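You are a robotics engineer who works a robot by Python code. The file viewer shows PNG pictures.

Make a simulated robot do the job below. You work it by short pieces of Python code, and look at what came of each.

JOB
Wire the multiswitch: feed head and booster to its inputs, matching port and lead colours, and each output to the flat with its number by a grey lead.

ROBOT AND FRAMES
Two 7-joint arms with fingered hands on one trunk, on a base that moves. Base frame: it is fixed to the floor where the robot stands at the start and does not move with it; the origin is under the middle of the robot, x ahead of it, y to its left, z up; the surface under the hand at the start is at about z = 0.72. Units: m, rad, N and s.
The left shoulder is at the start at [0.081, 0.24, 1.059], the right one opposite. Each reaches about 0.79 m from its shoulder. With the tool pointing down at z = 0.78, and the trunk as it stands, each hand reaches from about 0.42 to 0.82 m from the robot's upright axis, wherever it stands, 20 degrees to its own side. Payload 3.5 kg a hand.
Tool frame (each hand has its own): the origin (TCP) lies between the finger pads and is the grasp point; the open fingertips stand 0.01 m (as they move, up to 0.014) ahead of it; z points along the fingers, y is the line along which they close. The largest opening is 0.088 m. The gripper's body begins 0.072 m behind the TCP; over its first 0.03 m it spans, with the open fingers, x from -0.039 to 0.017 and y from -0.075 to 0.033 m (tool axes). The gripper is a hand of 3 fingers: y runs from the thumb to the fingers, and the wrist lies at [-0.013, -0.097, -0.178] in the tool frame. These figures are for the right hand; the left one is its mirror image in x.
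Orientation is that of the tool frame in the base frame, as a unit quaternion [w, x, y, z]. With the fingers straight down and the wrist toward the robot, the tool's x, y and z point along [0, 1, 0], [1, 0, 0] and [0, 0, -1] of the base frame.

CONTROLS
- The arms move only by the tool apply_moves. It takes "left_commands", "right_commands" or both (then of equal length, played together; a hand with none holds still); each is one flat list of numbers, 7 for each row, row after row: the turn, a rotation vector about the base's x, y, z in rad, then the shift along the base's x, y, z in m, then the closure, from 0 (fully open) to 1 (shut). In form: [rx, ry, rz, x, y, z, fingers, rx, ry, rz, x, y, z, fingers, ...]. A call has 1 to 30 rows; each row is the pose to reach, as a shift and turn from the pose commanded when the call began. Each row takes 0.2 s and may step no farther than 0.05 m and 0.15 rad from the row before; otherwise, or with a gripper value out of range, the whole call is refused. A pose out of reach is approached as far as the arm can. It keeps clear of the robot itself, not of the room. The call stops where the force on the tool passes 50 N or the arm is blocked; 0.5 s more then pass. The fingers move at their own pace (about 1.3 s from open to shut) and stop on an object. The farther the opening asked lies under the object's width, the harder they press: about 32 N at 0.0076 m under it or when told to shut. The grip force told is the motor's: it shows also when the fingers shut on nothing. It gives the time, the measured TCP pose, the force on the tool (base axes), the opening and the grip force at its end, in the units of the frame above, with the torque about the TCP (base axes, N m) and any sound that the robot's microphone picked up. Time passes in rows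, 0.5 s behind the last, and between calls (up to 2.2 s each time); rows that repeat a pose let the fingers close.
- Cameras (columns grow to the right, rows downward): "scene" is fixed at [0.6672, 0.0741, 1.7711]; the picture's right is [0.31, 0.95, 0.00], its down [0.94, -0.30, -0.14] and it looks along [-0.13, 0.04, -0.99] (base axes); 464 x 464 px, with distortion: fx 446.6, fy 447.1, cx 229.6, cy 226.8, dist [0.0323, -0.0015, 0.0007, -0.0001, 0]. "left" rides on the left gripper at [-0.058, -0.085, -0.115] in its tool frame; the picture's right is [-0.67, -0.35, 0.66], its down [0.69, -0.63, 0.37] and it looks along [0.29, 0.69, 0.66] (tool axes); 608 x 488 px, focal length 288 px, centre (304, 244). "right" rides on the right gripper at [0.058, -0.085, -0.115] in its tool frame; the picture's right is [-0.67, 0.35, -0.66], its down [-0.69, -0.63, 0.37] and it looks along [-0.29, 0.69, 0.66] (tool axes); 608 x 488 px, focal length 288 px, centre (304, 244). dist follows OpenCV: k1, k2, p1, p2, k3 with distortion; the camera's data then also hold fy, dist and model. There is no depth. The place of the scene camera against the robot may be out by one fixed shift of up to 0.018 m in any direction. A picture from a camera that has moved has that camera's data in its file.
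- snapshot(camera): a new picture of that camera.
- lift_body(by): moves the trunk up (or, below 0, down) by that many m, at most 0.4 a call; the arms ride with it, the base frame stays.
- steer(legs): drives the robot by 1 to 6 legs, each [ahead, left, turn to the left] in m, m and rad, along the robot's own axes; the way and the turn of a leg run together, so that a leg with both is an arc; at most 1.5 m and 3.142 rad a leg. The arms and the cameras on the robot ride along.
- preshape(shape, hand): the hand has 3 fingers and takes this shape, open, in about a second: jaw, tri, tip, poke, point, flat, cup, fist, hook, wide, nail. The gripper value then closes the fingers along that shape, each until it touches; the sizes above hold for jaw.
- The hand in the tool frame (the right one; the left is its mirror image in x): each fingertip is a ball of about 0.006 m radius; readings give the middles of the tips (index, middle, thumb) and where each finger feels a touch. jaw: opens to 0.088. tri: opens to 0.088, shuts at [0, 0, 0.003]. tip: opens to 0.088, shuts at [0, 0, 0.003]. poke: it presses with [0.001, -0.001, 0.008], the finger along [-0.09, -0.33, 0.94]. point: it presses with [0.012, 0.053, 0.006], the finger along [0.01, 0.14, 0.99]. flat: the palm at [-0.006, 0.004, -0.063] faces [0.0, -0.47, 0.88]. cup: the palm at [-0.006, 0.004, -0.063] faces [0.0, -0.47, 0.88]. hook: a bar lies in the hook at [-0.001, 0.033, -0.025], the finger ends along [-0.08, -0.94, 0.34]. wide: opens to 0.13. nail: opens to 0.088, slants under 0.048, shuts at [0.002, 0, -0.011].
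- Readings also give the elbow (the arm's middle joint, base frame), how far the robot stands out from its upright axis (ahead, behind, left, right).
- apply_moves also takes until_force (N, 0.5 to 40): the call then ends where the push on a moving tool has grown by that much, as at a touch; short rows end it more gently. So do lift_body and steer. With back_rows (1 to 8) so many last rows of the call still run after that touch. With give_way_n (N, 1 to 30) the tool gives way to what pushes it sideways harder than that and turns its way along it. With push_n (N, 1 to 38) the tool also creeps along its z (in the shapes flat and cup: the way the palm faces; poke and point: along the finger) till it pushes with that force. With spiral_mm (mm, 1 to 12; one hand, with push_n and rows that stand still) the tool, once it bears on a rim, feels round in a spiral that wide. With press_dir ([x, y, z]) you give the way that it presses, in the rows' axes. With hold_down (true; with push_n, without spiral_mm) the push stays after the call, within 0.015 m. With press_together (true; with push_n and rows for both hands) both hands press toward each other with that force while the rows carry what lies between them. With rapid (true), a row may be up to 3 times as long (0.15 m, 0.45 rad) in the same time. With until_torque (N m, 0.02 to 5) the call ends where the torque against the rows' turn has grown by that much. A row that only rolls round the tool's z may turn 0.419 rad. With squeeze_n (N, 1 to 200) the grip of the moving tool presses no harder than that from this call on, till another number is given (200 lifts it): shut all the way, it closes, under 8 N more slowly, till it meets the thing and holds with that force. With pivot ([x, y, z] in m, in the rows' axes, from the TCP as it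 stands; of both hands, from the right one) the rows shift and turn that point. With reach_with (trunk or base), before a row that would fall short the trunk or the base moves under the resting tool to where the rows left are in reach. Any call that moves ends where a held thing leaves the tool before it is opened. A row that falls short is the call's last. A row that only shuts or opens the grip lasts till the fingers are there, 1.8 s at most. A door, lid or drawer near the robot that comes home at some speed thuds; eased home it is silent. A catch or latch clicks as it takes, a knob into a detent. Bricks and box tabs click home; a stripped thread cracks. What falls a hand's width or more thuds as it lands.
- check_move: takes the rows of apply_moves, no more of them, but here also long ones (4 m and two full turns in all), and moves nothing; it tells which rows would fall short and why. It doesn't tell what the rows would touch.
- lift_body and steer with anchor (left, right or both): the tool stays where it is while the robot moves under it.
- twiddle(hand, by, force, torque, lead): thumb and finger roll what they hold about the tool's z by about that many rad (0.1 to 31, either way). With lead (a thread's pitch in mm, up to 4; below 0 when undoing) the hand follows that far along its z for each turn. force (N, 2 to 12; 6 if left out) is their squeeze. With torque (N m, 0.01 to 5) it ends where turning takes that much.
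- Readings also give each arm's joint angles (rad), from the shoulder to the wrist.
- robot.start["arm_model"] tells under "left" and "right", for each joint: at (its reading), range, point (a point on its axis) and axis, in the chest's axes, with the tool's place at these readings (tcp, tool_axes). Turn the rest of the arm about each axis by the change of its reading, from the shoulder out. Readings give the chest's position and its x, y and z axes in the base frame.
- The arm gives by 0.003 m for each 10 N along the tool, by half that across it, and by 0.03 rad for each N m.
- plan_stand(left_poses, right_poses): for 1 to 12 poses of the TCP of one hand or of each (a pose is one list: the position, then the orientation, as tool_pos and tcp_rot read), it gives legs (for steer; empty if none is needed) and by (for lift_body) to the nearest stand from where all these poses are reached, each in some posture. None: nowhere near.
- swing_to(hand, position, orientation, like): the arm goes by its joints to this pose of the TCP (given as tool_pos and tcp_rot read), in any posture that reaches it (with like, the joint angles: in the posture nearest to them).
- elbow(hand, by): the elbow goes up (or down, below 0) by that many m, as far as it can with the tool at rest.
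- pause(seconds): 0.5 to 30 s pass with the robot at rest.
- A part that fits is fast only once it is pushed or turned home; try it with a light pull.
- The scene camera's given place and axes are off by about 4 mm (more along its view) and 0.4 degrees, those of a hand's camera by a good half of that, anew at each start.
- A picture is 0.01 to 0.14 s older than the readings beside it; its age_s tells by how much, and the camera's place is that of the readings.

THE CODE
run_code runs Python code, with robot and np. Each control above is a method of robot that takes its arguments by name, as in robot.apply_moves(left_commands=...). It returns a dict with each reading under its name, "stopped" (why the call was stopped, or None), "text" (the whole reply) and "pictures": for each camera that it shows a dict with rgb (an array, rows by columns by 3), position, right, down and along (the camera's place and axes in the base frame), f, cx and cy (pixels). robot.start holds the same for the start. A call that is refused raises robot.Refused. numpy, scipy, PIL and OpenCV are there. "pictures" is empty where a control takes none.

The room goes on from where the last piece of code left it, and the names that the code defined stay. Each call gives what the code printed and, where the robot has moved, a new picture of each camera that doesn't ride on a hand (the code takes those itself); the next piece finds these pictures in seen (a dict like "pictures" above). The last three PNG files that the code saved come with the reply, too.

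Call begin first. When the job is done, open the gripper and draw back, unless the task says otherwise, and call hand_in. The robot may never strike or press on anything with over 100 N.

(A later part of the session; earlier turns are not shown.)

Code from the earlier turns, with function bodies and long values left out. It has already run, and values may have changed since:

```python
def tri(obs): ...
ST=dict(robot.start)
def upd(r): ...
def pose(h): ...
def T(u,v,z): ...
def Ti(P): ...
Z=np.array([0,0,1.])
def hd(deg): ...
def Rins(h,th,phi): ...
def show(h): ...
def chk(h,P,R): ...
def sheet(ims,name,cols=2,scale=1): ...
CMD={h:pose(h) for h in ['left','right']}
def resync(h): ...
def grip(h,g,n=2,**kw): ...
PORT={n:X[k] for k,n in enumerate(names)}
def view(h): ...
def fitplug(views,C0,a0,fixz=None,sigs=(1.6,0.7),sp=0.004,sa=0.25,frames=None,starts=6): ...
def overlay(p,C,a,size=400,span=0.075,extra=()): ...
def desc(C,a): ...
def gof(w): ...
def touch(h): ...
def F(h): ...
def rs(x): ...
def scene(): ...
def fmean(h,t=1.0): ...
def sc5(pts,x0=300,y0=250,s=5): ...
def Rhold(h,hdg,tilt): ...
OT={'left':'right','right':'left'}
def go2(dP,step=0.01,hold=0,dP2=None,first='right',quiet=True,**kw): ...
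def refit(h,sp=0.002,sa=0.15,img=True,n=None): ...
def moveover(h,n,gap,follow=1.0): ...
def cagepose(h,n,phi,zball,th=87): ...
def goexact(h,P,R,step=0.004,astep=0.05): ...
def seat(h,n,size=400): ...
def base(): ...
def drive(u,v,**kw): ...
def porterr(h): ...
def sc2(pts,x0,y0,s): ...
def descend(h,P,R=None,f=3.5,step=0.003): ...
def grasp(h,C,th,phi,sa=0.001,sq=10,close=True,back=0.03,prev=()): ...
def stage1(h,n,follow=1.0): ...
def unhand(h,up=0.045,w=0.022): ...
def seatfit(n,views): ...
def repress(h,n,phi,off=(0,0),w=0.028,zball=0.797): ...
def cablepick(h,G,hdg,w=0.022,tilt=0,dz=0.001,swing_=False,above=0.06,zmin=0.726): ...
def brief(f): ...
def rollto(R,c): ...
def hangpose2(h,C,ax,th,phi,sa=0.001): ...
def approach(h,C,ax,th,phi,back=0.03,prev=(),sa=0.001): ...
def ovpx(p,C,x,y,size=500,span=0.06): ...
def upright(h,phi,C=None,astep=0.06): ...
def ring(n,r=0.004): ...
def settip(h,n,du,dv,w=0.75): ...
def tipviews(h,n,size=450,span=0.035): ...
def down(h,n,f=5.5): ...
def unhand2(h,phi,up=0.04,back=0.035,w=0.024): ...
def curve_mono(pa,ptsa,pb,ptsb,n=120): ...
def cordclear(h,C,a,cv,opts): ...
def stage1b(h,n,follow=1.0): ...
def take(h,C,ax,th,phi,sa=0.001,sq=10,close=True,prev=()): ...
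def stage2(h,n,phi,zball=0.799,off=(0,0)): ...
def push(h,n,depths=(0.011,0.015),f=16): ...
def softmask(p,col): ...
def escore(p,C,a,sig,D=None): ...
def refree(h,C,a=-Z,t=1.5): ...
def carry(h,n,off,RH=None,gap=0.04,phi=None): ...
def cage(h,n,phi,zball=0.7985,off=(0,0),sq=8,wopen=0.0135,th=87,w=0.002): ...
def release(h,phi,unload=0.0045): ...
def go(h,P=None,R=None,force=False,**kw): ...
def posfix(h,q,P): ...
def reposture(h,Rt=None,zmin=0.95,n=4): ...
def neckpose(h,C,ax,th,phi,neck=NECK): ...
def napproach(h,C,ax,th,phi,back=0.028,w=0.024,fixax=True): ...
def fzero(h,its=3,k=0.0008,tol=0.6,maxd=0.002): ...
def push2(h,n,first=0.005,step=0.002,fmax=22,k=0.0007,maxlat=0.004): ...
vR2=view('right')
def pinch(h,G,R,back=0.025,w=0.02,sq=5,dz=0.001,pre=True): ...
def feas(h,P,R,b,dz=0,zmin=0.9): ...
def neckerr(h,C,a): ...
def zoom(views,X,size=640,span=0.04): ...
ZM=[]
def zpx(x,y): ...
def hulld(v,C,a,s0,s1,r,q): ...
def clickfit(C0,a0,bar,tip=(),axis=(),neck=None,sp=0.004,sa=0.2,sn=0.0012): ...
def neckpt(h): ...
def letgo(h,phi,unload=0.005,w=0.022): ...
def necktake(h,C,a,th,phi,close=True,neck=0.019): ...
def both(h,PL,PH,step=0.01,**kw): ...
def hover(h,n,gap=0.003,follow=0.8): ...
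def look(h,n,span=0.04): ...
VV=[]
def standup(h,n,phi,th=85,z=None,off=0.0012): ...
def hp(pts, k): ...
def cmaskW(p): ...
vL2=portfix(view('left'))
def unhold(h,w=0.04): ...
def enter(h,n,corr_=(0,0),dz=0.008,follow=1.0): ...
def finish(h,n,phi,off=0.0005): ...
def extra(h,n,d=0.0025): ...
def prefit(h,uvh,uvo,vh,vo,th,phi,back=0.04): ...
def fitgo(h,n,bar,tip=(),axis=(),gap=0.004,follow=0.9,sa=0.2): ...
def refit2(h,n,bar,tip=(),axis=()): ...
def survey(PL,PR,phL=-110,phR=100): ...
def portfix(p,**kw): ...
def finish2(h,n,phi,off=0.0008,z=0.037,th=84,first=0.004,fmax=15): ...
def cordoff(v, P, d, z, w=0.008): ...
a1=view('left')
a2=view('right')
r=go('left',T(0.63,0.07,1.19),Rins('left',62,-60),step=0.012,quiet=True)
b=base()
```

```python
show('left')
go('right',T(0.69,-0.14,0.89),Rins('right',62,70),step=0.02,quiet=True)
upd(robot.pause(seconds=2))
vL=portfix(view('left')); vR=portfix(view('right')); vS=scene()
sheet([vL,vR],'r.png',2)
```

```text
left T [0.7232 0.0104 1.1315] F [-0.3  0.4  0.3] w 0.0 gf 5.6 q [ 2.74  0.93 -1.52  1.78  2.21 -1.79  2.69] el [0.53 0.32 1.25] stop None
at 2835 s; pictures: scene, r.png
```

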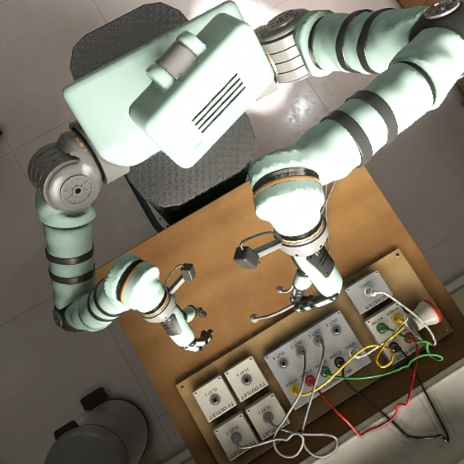

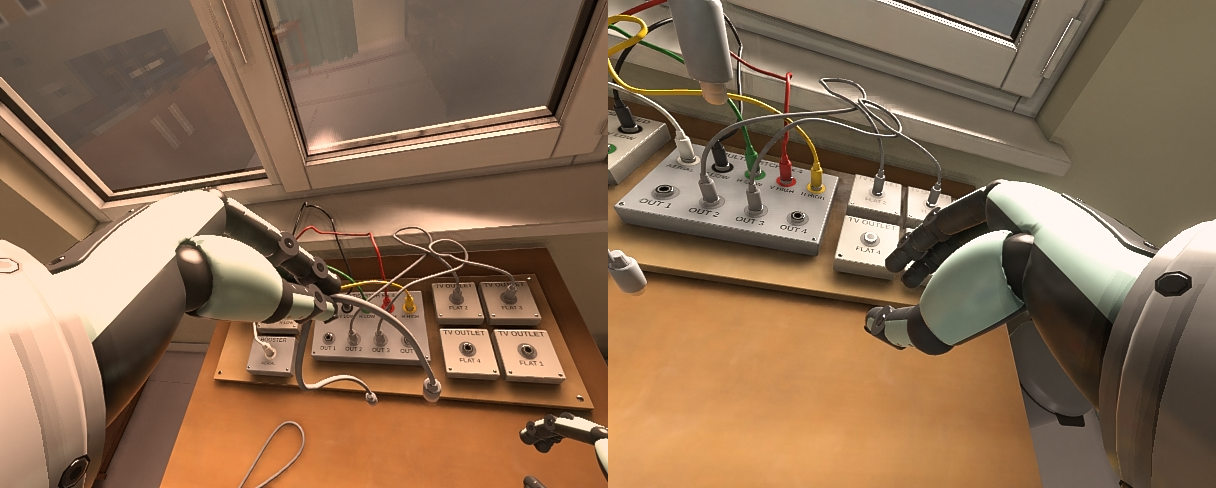

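```python
X1,r=tri([(vR,20,275),(vL,372,398)]); print(Ti(X1),r)
X2,r=tri([(vR,95,45),(vL,432,390)]); print(Ti(X2),r)
C,a,sc=fitplug([vR,vL],X1,-Z,starts=8,sp=0.004,sa=0.5); print(desc(C,a),sc)
sheet([overlay(v,C,a,400,0.07) for v in (vR,vL)],'r.png',2)
```

```text
[0.7338 0.0211 0.8186] [[24.3, -16.6], [-5.4, 11.5]]
[ 0.7252 -0.051   0.9709] [[1.0, -0.1], [-0.3, 0.2]]
C [0.7378 0.022  0.8169] head -28.0 pitch -57.6 3.536339710082748
at 2835 s; pictures: r.png
```

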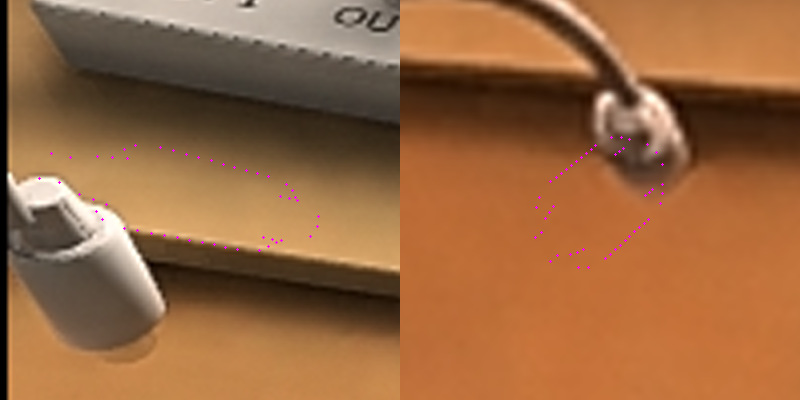

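```python
go('right',T(0.64,-0.07,0.87),Rins('right',66,52),step=0.02,quiet=True)
upd(robot.pause(seconds=10))
vL=portfix(view('left')); vR=portfix(view('right'))
upd(robot.pause(seconds=0.5))
vL2=portfix(view('left')); vR2=portfix(view('right'))
sheet([vL,vR,vL2,vR2],'r.png',2); print(ST['right_elbow'])
```

```text
REFUSED right hand would fall short: row 1, 2, 3, 4, 5, 6, 7, 8 (row 1: joint 4, 6 at its end (1 is at the shoulder); short by 0.012 m and 0.035 rad; the last pose is in reach with the trunk moved by 0.05 m; with reach_with the robot looks for a place from which the rows are in reach)
Traceback (most recent call last):
  File "code481", line 1, in <module>
    go('right',T(0.64,-0.07,0.87),Rins('right',66,52),step=0.02,quiet=True)
    ~~^^^^^^^^^^^^^^^^^^^^^^^^^^^^^^^^^^^^^^^^^^^^^^^^^^^^^^^^^^^^^^^^^^^^^
  File "code251", line 6, in go
    if 'every row' not in c: print('REFUSED',c); raise RuntimeError('short')
                                                 ^^^^^^^^^^^^^^^^^^^^^^^^^^^
RuntimeError: short
at 2838 s; pictures: scene
```

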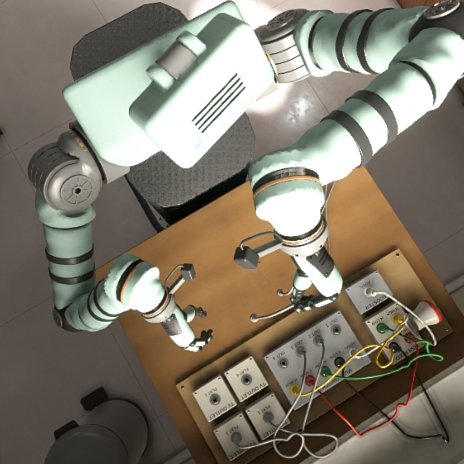

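```python
show('right'); print(ST['right_elbow'])
for P in [(0.76,-0.02,0.875),(0.79,0.0,0.875),(0.73,-0.05,0.875)]:
    for th,ph in ((66,52),(70,60)): print(P,th,ph,feas('right',T(*P),Rins('right',th,ph),b))
for P in [(0.80,0.0,1.14),(0.80,0.07,1.12)]:
    for th,ph in ((60,-60),(55,-55),(50,-60)): print(P,th,ph,feas('left',T(*P),Rins('left',th,ph),b))
```

```text
right T [ 0.6926 -0.1406  0.8876] F [-0.3 -0.7  0.5] w 0.0215 gf 0.0 q [ 0.94  0.67 -0.08  2.52  1.98 -2.85  2.72] el [ 0.53 -0.36  0.81] stop None
[0.5956, -0.2368, 0.8133]
(0.76, -0.02, 0.875) 66 52 m 0.05 q [ 1.48  0.61 -0.82  2.08  1.85 -2.82 -2.95] el [ 0.63 -0.29  0.92]
(0.76, -0.02, 0.875) 70 60 m 0.08 q [ 1.93  0.88 -1.34  2.09  1.64 -1.97  2.92] el [ 0.63 -0.32  1.06]
(0.79, 0.0, 0.875) 66 52 m 0.16 q [ 1.13 -0.19 -0.19  1.91  0.65 -2.7   2.19] el [ 0.53 -0.1   0.79]
(0.79, 0.0, 0.875) 70 60 m 0.17 q [ 1.85  0.78 -1.23  1.93  1.6  -2.02  2.83] el [ 0.64 -0.3   1.03]
(0.73, -0.05, 0.875) 66 52 m 0.06 q [ 1.6   0.84 -0.99  2.26  1.85 -2.56 -2.94] el [ 0.62 -0.34  0.97]
(0.73, -0.05, 0.875) 70 60 m 0.00 q [ 1.82  0.97 -1.23  2.25  1.69 -2.1   3.  ] el [ 0.61 -0.35  1.04]
(0.8, 0.0, 1.14) 60 -60 m 0.43 q [ 2.44  0.8  -1.25  1.5   2.01 -1.92  2.57] el [0.59 0.3  1.19]
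(0.8, 0.0, 1.14) 55 -55 m 0.29 q [ 2.48  0.83 -1.33  1.57  1.97 -1.86  2.71] el [0.58 0.3  1.2 ]
(0.8, 0.0, 1.14) 50 -60 m 0.30 q [ 2.28  0.84 -1.07  1.65  1.84 -1.91  2.7 ] el [0.6  0.32 1.16]
(0.8, 0.07, 1.12) 60 -60 m 0.50 q [ 2.42  1.04 -1.32  1.71  2.   -1.81  2.5 ] el [0.57 0.37 1.19]
(0.8, 0.07, 1.12) 55 -55 m 0.27 q [ 2.23  0.99 -1.07  1.76  1.93 -2.03  2.73] el [0.59 0.36 1.15]
(0.8, 0.07, 1.12) 50 -60 m 0.41 q [ 2.31  1.11 -1.22  1.83  1.84 -1.69  2.59] el [0.57 0.39 1.16]
at 2838 s; pictures: none, as the robot has not moved
```

```python
r=go('right',T(0.74,-0.17,0.89),Rins('right',68,72),step=0.02,quiet=True); print(ST['right_elbow'])
r=go('left',T(0.80,-0.03,1.15),Rins('left',58,-58),step=0.006,quiet=True); show('left')
r=go('right',T(0.745,-0.125,0.885),Rins('right',70,68),step=0.02,quiet=True); show('right')
upd(robot.pause(seconds=12))
vL=portfix(view('left')); vR=portfix(view('right'))
upd(robot.pause(seconds=0.5))
vL2=portfix(view('left')); vR2=portfix(view('right'))
sheet([vL,vR,vL2,vR2],'r.png',2)
```

```text
[0.6053, -0.2318, 0.8181]
left T [ 0.8006 -0.0309  1.1495] F [-0.1  0.3 -0.2] w 0.0 gf 5.0 q [ 2.64  0.74 -1.52  1.42  2.07 -1.72  2.55] el [0.56 0.27 1.23] stop None
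right T [ 0.746  -0.1243  0.8835] F [ 0.4 -0.7  0.5] w 0.0215 gf 0.1 q [ 1.32  1.08 -0.64  2.3   1.64 -2.14  2.5 ] el [ 0.56 -0.42  0.95] stop None
at 2864 s; pictures: scene, r.png
```

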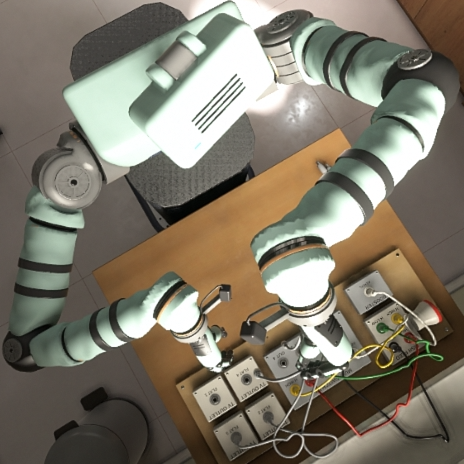

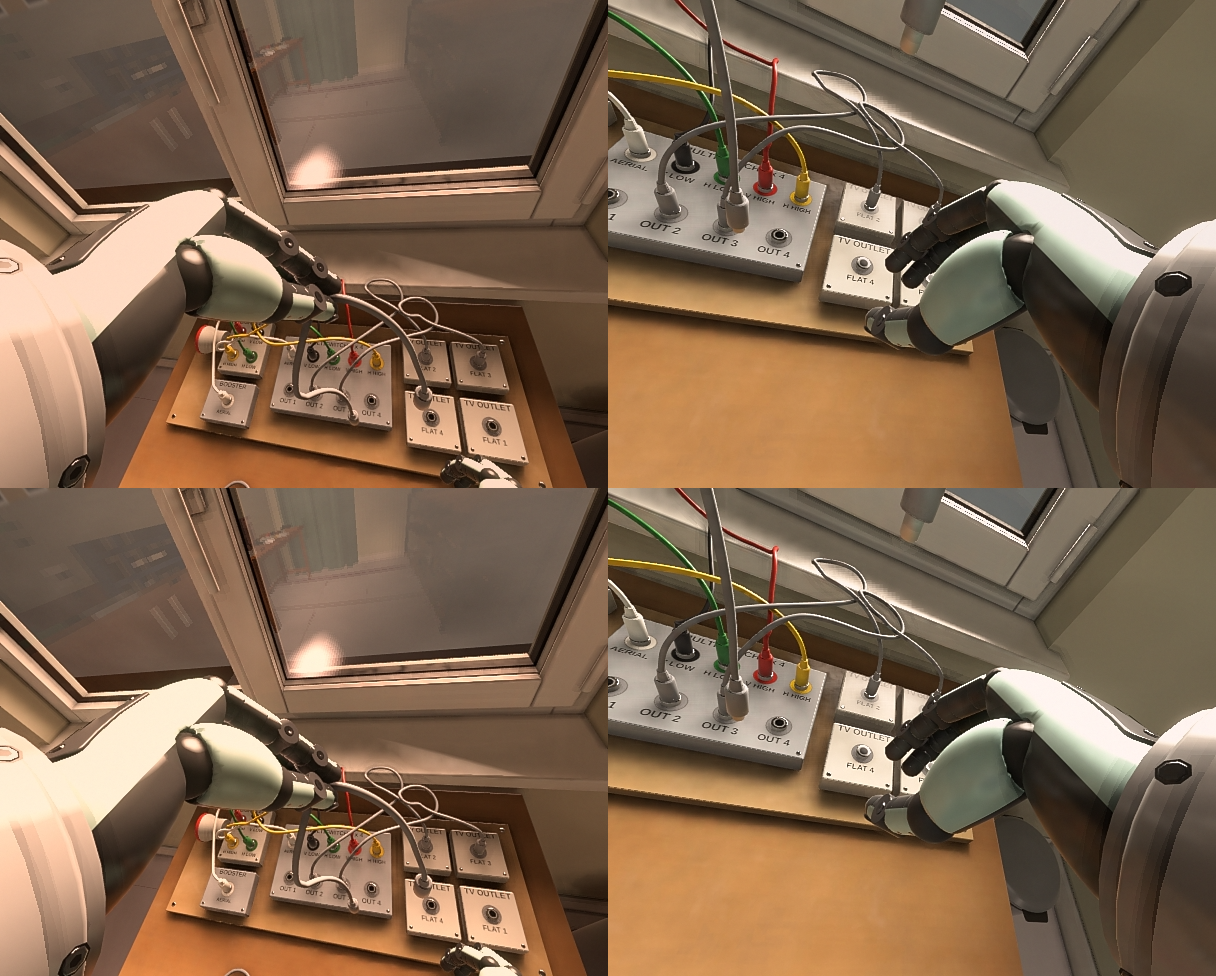

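```python
X1,r=tri([(vR2,738-608,700-488),(vL2,353,905-488)]); print(Ti(X1),r)
X2,r=tri([(vR2,921-608,500-488),(vL2,423,882-488)]); print(Ti(X2),r)
C,a,sc=fitplug([vR2,vL2],X1,-Z,starts=8,sp=0.004,sa=0.5); print(desc(C,a),sc)
for th,ph in ((70,68),(70,62),(66,62)):
    P,R,d=neckpose('right',C,-Z,th,ph); print(th,ph,np.round(R.T@(X2-P),3),np.round(R.T@(X2-0.021*Z-P),3),chk('right',P,R)[:80])
sheet([overlay(v,C,a,400,0.07) for v in (vR2,vL2)],'r.png',2)
```

```text
[ 0.8141 -0.0226  0.832 ] [[-0.4, -0.0], [0.2, -0.0]]
[ 0.8101 -0.0957  0.9844] [[2.4, 1.0], [-1.2, -0.2]]
C [ 0.8121 -0.0225  0.8334] head 34.2 pitch -81.2 5.41972487386009
70 68 [-0.02   0.027 -0.144] [-0.027  0.027 -0.124] every row is in reach
70 62 [-0.017  0.034 -0.143] [-0.024  0.034 -0.123] every row is in reach
66 62 [-0.006  0.034 -0.144] [-0.015  0.034 -0.125] every row is in reach
at 2864 s; pictures: scene, r.png
```

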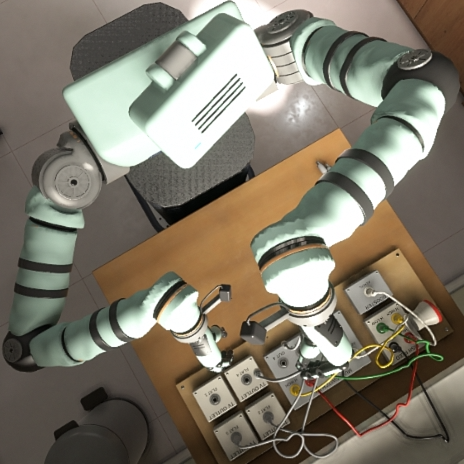

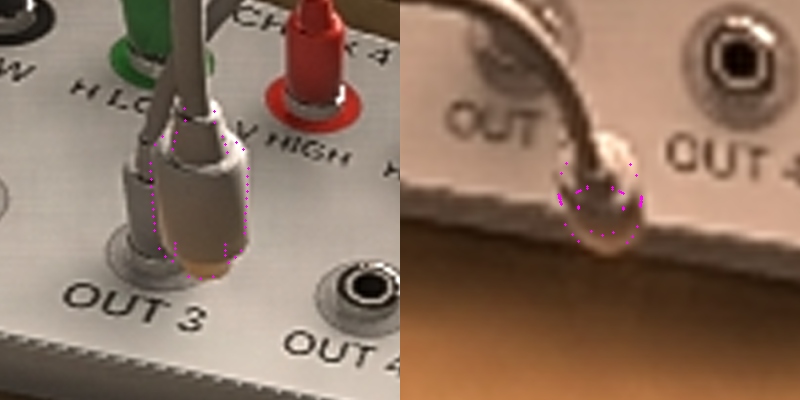

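```python
C,a=prefit('right',(130,212),(353,417),vR2,vL2,70,66); show('right')
```

```text
[ 0.8141 -0.0226  0.832 ] [[-0.4, -0.0], [0.2, -0.0]]
2 2
C [ 0.8136 -0.0226  0.8314] head -133.5 pitch -88.5 5.8
right T [ 0.7951 -0.0588  0.8538] F [ 0.1 -0.6 -0.5] w 0.0233 gf 0.1 q [ 1.41  0.82 -0.79  2.05  1.45 -2.14  2.5 ] el [ 0.6  -0.35  0.92] stop None
at 2869 s; pictures: scene, r.png
```

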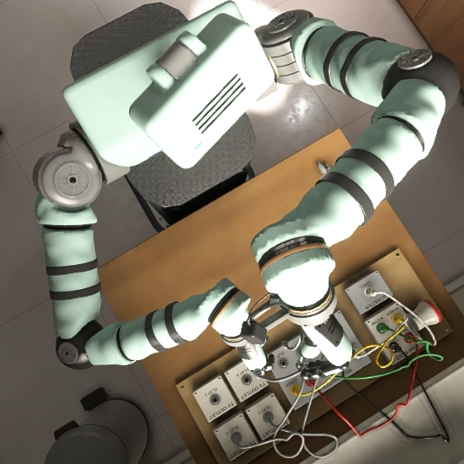

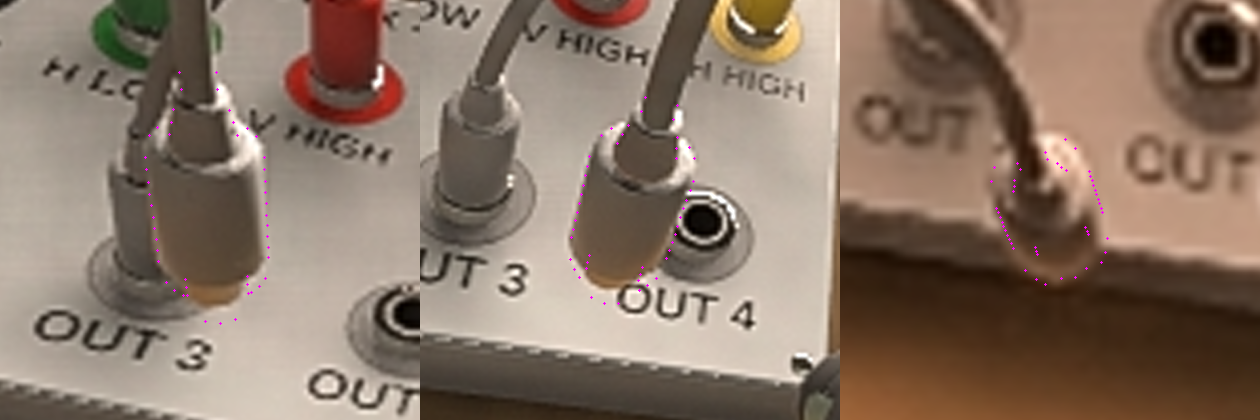

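```python
vs=[z[0] for z in ZM]
C,a,sc=fitplug(vs,C+0.001*Z,-Z,starts=8,sp=0.003,sa=0.2); print(desc(C,a),sc)
sheet([overlay(v,C,a,420,0.06) for v in vs],'z.png',3)
Cn=C-0.019*a+0.019*(-Z)
C2=necktake('right',Cn,-Z,70,66)
```

```text
C [ 0.813  -0.0225  0.8321] head -145.8 pitch -88.5 5.553645174282663
moved [ 0.2 -0.  -0.3] neck err (tool) [-0.5 -1.6  0.3] 4.6
0.0033 0.1 [-, [-0.004, 0.0058, 0.0083], [-0.0009, -0.0026, 0.005]] [[0.0073, 0.0071, 0.0024], [-0.0074, 0.007, 0.0033], [0.0001, -0.0079, 0.0023]]
at 2875 s; pictures: scene, z.png, r.png
```

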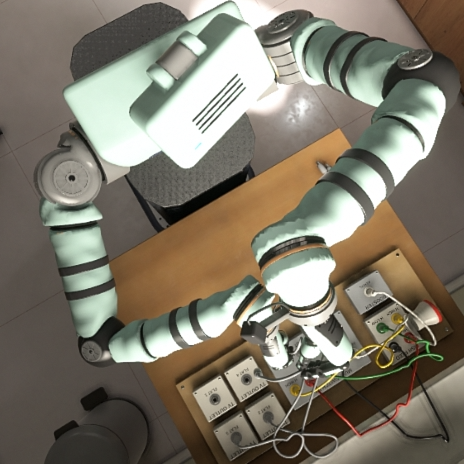

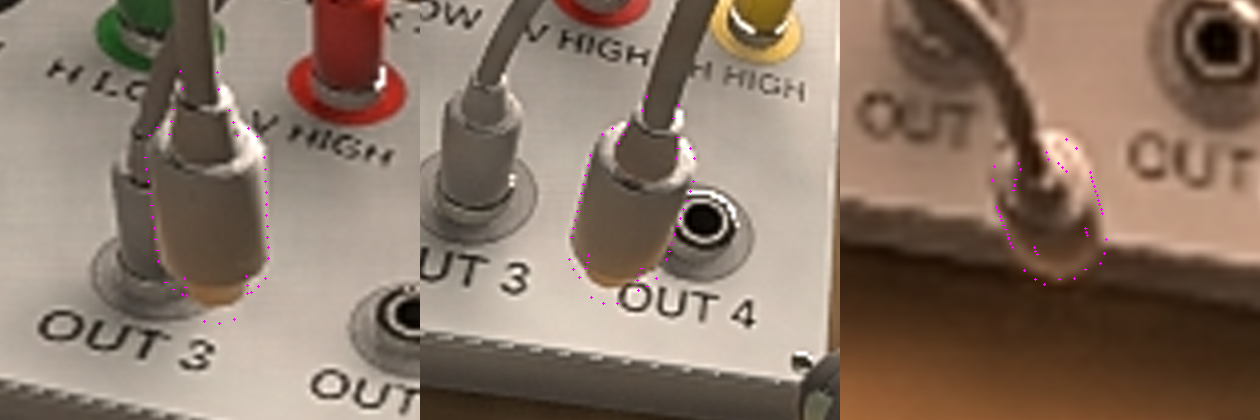

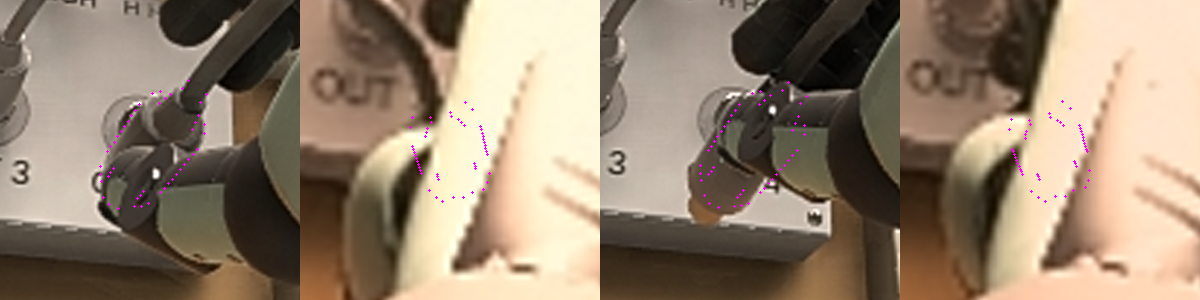

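```python
h='right'; n='o4'
N=neckpt(h); print(Ti(N))
r=go('left',N+T(0.0,0.075,0.275),Rins('left',56,-75),step=0.008,quiet=True,until_force=2.5); print(r['stopped'],F('left'))
N=neckpt(h); R=Rins(h,75,82); c=pose(h)[1].T@(N-pose(h)[0])
go(h,N-R@c,R,step=0.005,astep=0.06,quiet=True); print(touch(h),ST['right_finger_force'],ST['right_gripper_width'])
upd(robot.pause(seconds=1))
VV[:]=[portfix(view(h)),portfix(view(OT[h]))]
zoom(VV,neckpt(h)-0.022*Z,span=0.05); sheet(VV,'r.png',2)
```

```text
[ 0.8121 -0.0225  0.8512]
None [-0.2 -0.5 -0.7]
None 0.0 0.0036
at 2884 s; pictures: scene, z.png, r.png
```

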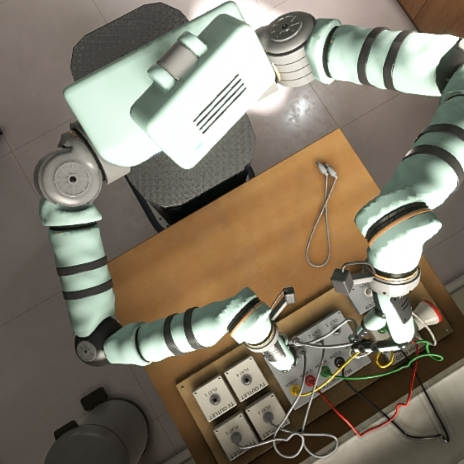

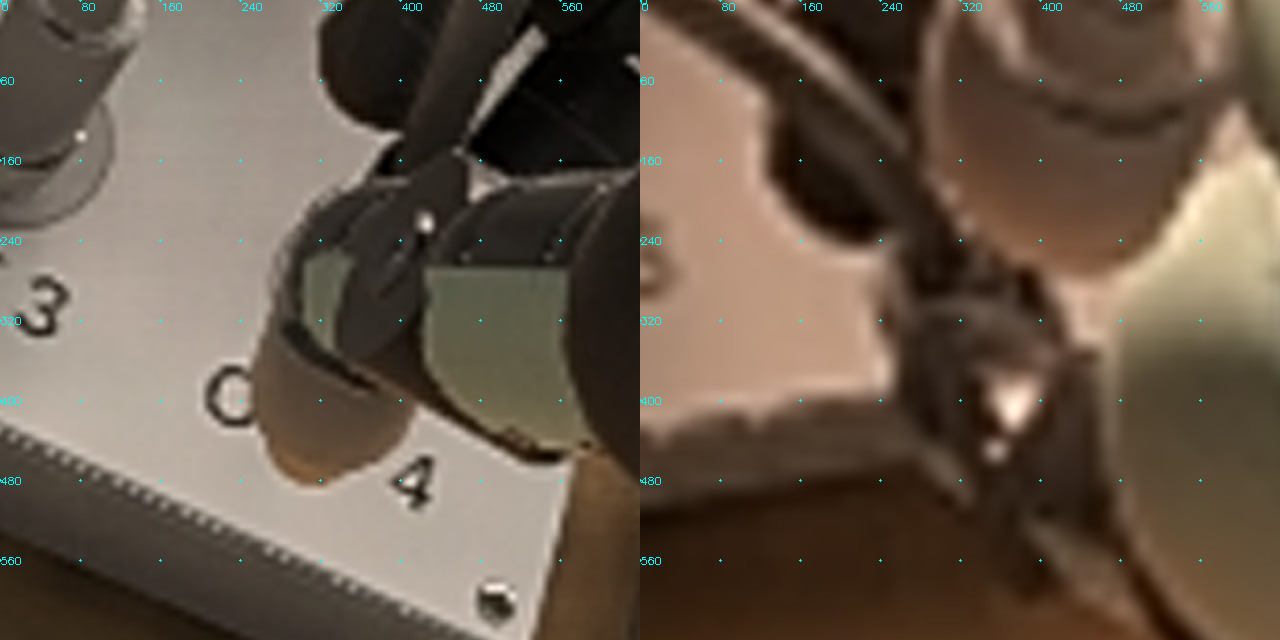

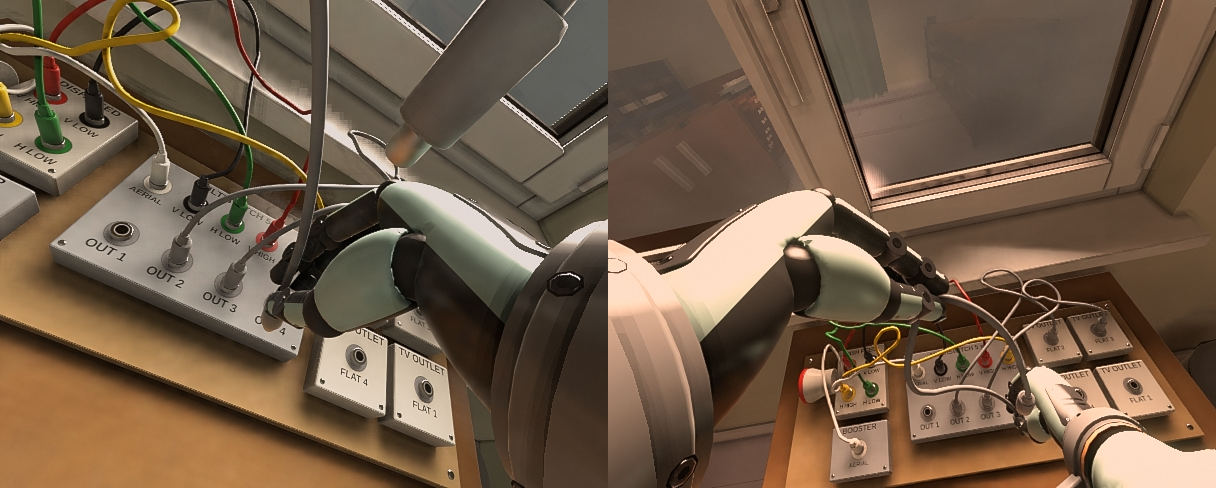

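```python
N=neckpt(h)
r=go('left',N+T(0.012,0.05,0.283),Rins('left',54,-80),step=0.006,quiet=True,until_force=2.5); print(r['stopped'],F('left'))
v0=portfix(view(h))
grip(h,1.0,n=5,squeeze_n=7); print(touch(h),ST['right_finger_force'],ST['right_gripper_width'],ST['right_fingertips'])
VV[:]=[portfix(view(h)),portfix(view(OT[h]))]
zoom(VV,neckpt(h)-0.022*Z,span=0.05); sheet([overlay(v0,N-0.019*Z,-Z,400,0.05),overlay(VV[0],neckpt(h)-0.019*Z,-Z,400,0.05)],'r.png',2)
```

```text
None [ 0.2 -0.8 -0.7]
[[0.0032, 0.0027, 0.0064], -, -] 4.8 0.0 [[0.0075, 0.0046, 0.0036], [-0.007, 0.0009, 0.0013], [-0.0002, -0.0067, 0.0033]]
at 2888 s; pictures: scene, z.png, r.png
```

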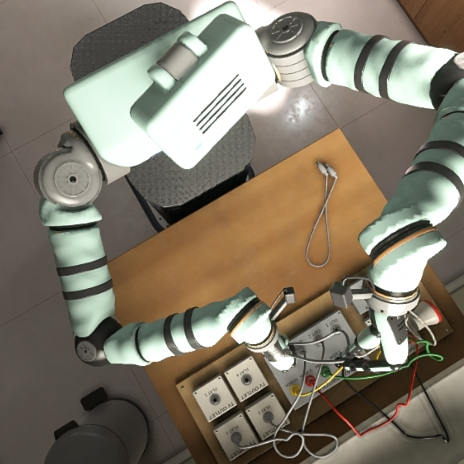

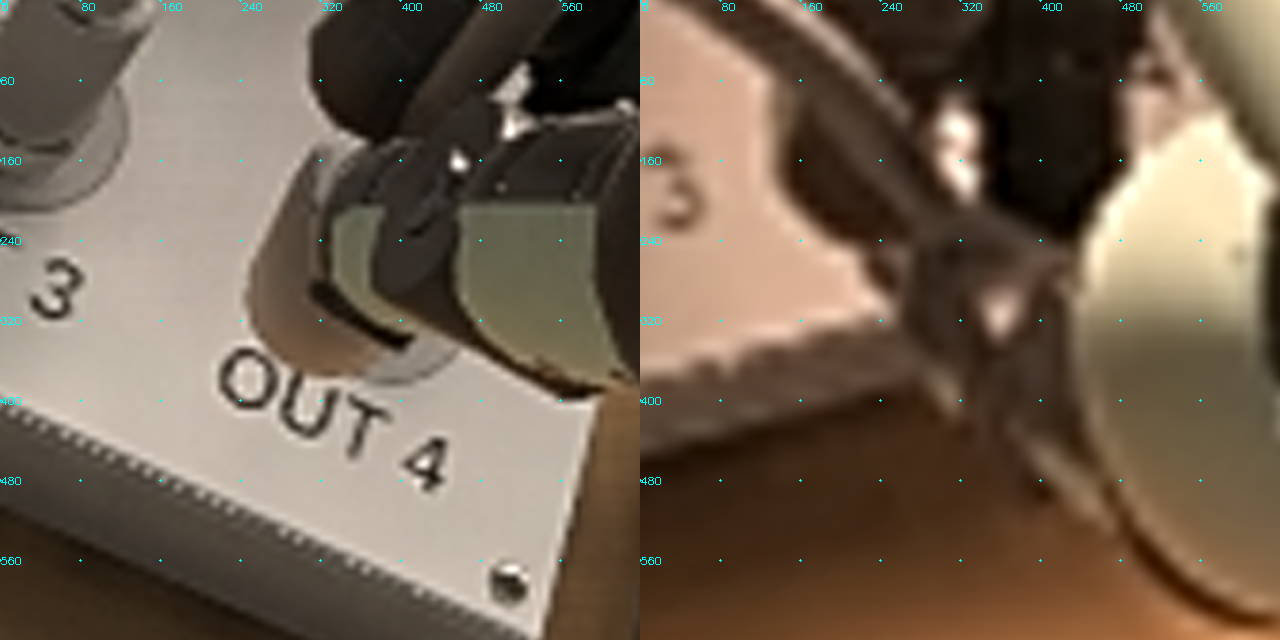

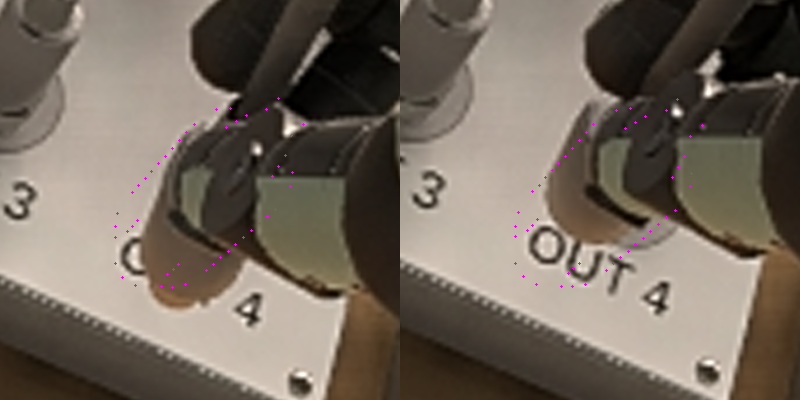

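```python
N=neckpt(h); R=Rins(h,70,66); c=pose(h)[1].T@(N-pose(h)[0])
go(h,N-R@c,R,step=0.005,astep=0.06,quiet=True)
r=go('left',T(0.806,0.0,1.145),Rins('left',58,-56),step=0.006,quiet=True,until_force=2.5); print(r['stopped'],F('left'))
r=go('left',T(0.80,-0.03,1.149),Rins('left',58,-58),step=0.004,quiet=True,until_force=2.5); print(r['stopped'],F('left'))
grip(h,gof(0.024),n=4)
go(h,CMD[h][0]-0.04*hd(66),step=0.006,quiet=True)
upd(robot.pause(seconds=6))
vR=portfix(view('right')); vL=portfix(view('left'))
C,a,sc=fitplug([vR,vL],T(0.813,-0.0225,0.832),-Z,starts=10,sp=0.005,sa=0.2); print(desc(C,a),sc)
sheet([overlay(v,C,a,560,0.06) for v in (vR,vL)],'z.png',2); sheet([vR,vL],'r.png',2)
```

```text
None [ 0.2  0.4 -0.1]
None [0.9 0.5 0.1]
C [ 0.809  -0.0219  0.8345] head -45.5 pitch -85.7 5.633182323668082
at 2907 s; pictures: scene, z.png, r.png
```

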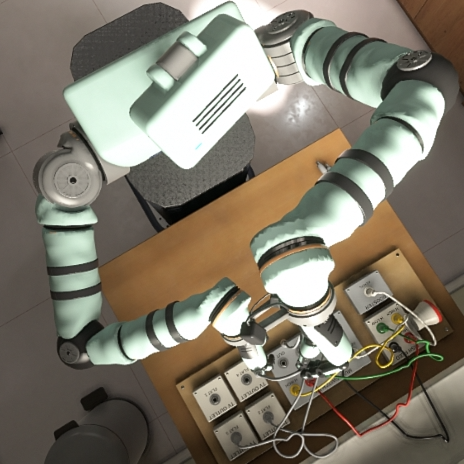

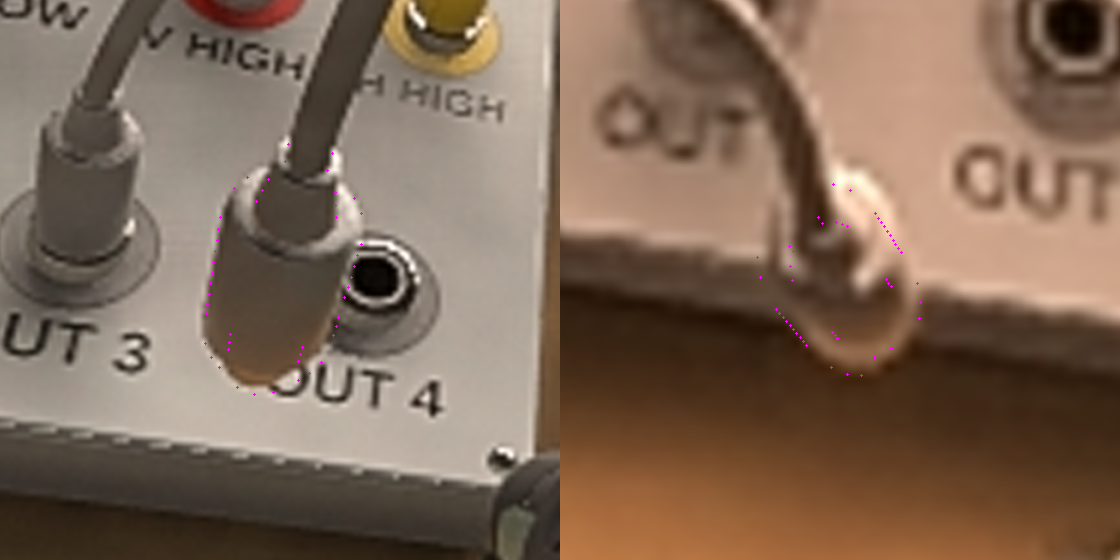

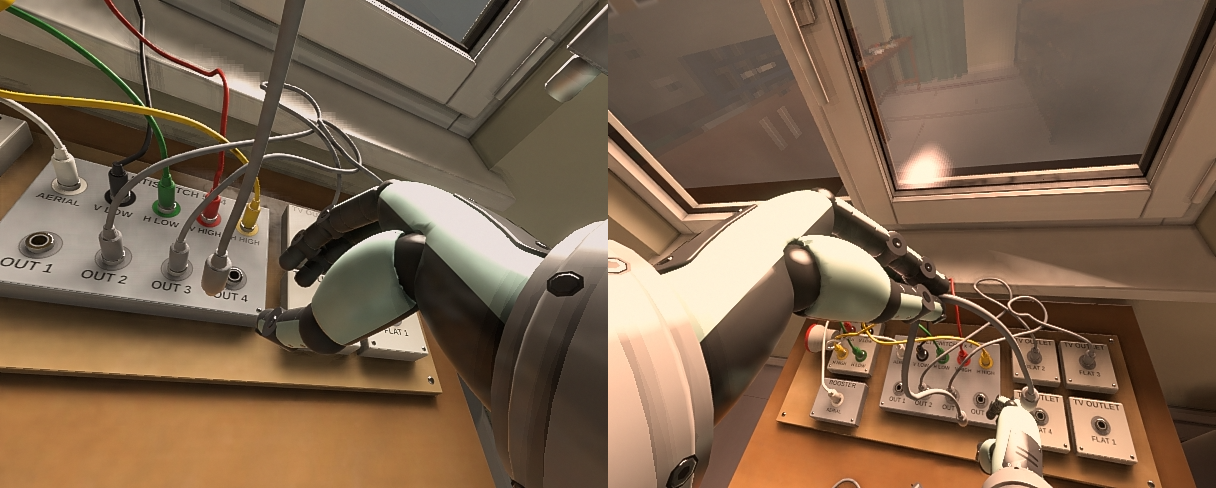

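```python
C2=necktake('right',T(0.8112,-0.0217,0.8322),-Z,70,66,neck=0.0178)
v=portfix(view(h)); sheet([overlay(v,neckpt(h)-0.019*Z,-Z,560,0.05)],'z.png',1)
```

```text
moved [-0.2  0.8 -0. ] neck err (tool) [ 2.2 -0.2 -0. ] 4.2
0.0046 6.8 None [[0.0069, 0.0073, 0.0025], [-0.007, 0.008, 0.0038], [0.0004, -0.0078, 0.0018]]
at 2914 s; pictures: scene, r.png, z.png
```

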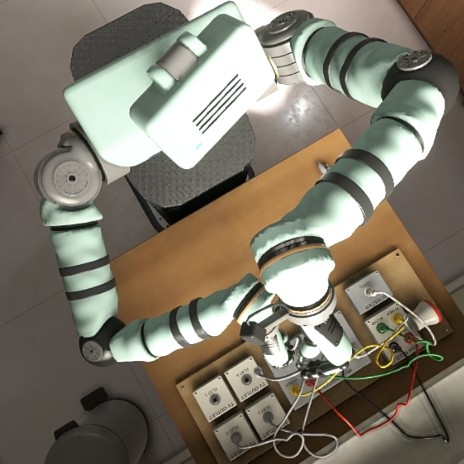

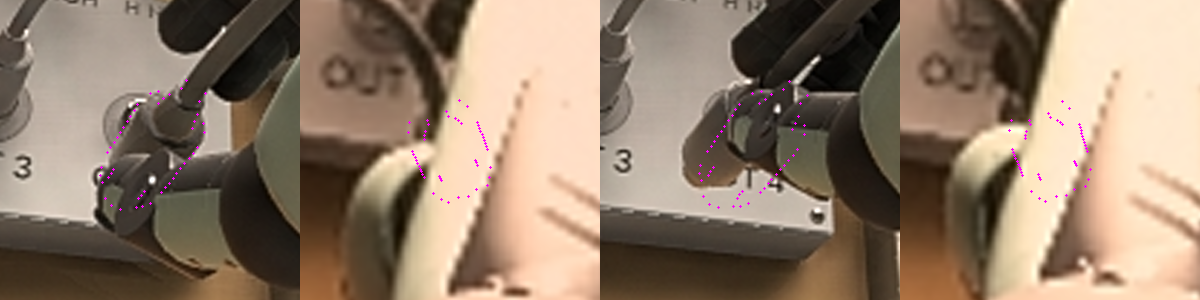

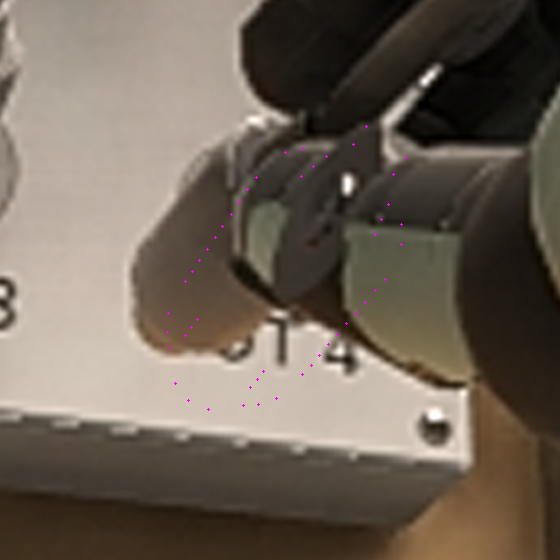

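```python
grip(h,gof(0.014),n=4); upd(robot.pause(seconds=3))
v=portfix(view(h)); v2=portfix(view('left'))
P,R=pose(h); N0=P+R@np.array([0,0.0012,0.003])
zoom([v,v2],N0-0.019*Z,span=0.05)
sheet([overlay(x,N0-0.019*Z,-Z,560,0.05) for x in (v,v2)],'r.png',2); print(Ti(N0),touch(h))
```

```text
[ 0.8108 -0.0211  0.8503] None
at 2919 s; pictures: scene, z.png, r.png
```

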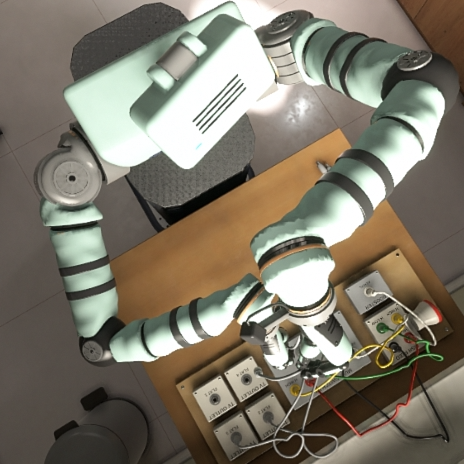

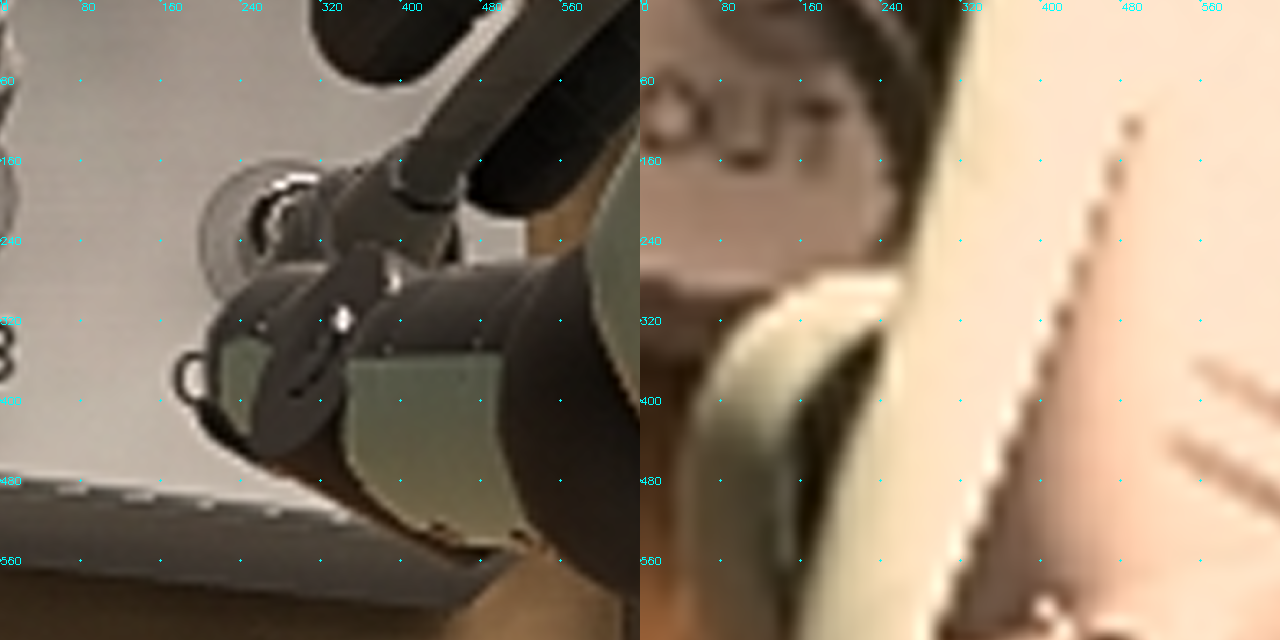

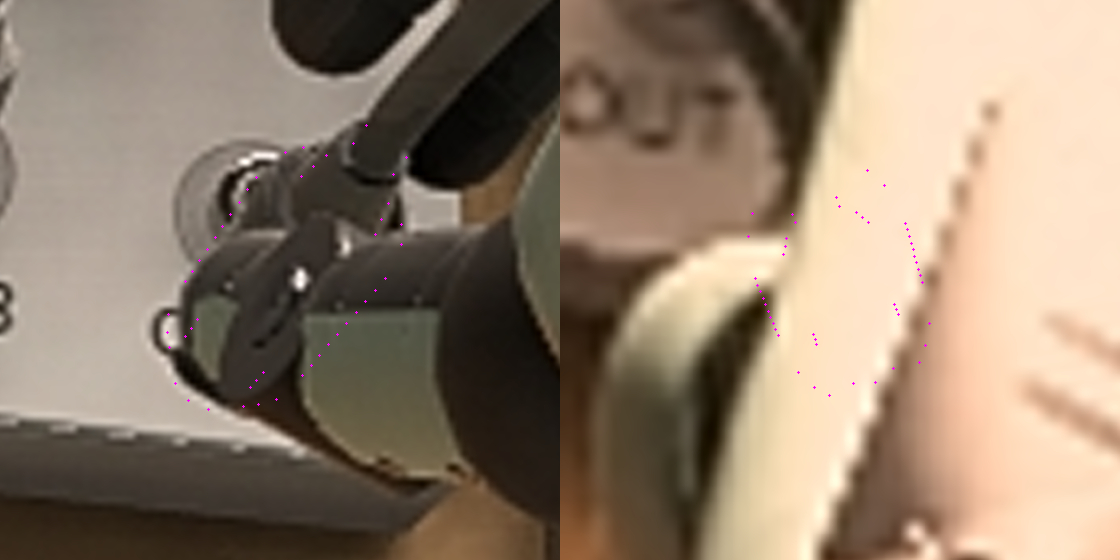

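```python
N1=N0+0.0014*Z+0.0005*hd(66)+0.0005*hd(-24)
R=Rins(h,77,66); go(h,N1-R@np.array([0,0.0012,0.003]),R,step=0.002,astep=0.03,hold=3,quiet=True)
v0=portfix(view(h))
grip(h,gof(0.008),n=3); v1=portfix(view(h)); grip(h,gof(0.002),n=4,squeeze_n=7); print(ST[h+'_gripper_width'],ST[h+'_finger_force'],touch(h),ST[h+'_fingertips'])
v2=portfix(view(h))
sheet([overlay(x,N1-0.019*Z,-Z,450,0.05) for x in (v0,v1,v2)],'r.png',3)
```

```text
0.0043 6.7 [[0.0042, 0.0048, 0.0032], [-0.0021, 0.0039, 0.0042], [0.0005, 0.0007, 0.0015]] [[0.0066, 0.0081, 0.0032], [-0.0088, 0.0041, 0.0012], [0.0002, -0.0052, 0.0011]]
at 2925 s; pictures: scene, r.png
```

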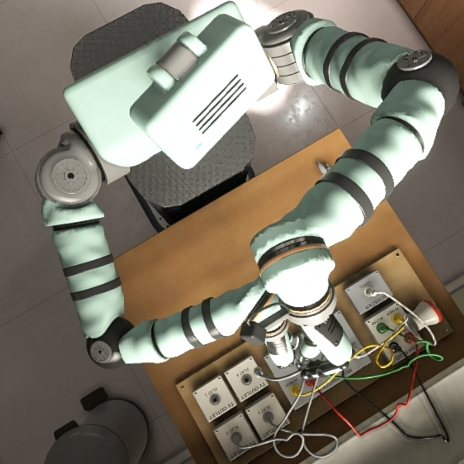

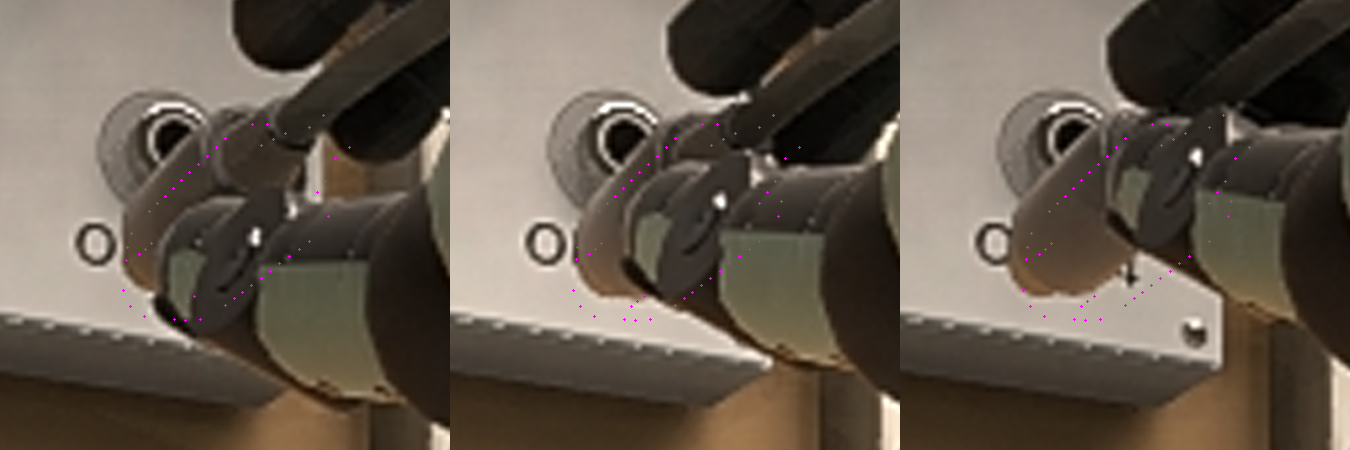

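```python
N=neckpt(h)
r=go('left',N+T(0.0,0.085,0.27),Rins('left',54,-78),step=0.008,quiet=True,until_force=2.5); print(r['stopped'],F('left'))
N=neckpt(h); R=Rins(h,77,80); c=pose(h)[1].T@(N-pose(h)[0])
go(h,N-R@c,R,step=0.005,astep=0.06,quiet=True)
r=both(h,PORT[n]+0.06*Z+T(-0.02,0,0),PORT[n]+T(-0.015,0.095,0.325),until_force=3); print(r['stopped'],F('left'),F('right'))
r=both(h,PORT[n]+0.056*Z,PORT[n]+T(0.005,0.095,0.32),until_force=3); print(r['stopped'],F('left'),F('right'),touch(h))
upd(robot.pause(seconds=1.5))
VV[:]=[portfix(view(h)),portfix(view(OT[h]))]
zoom(VV,neckpt(h)-0.022*Z,span=0.05); print(np.round(Ti(neckpt(h)-PORT[n])*1000,1),[v.get('nfix') for v in VV]); sheet(VV,'r.png',2)
```

```text
None [ 0.4 -0.5 -0.7]
None [-0.  -0.2 -0.8] [ 0.3 -0.7 -0.3]
None [-0.5  0.3 -0.5] [-0.5 -0.3  1.1] [[0.003, 0.0039, 0.0038], [-0.0038, 0.0031, 0.0074], -]
[ 0.4 -0.8 56.7] [3, 2]
at 2942 s; pictures: scene, z.png, r.png
```

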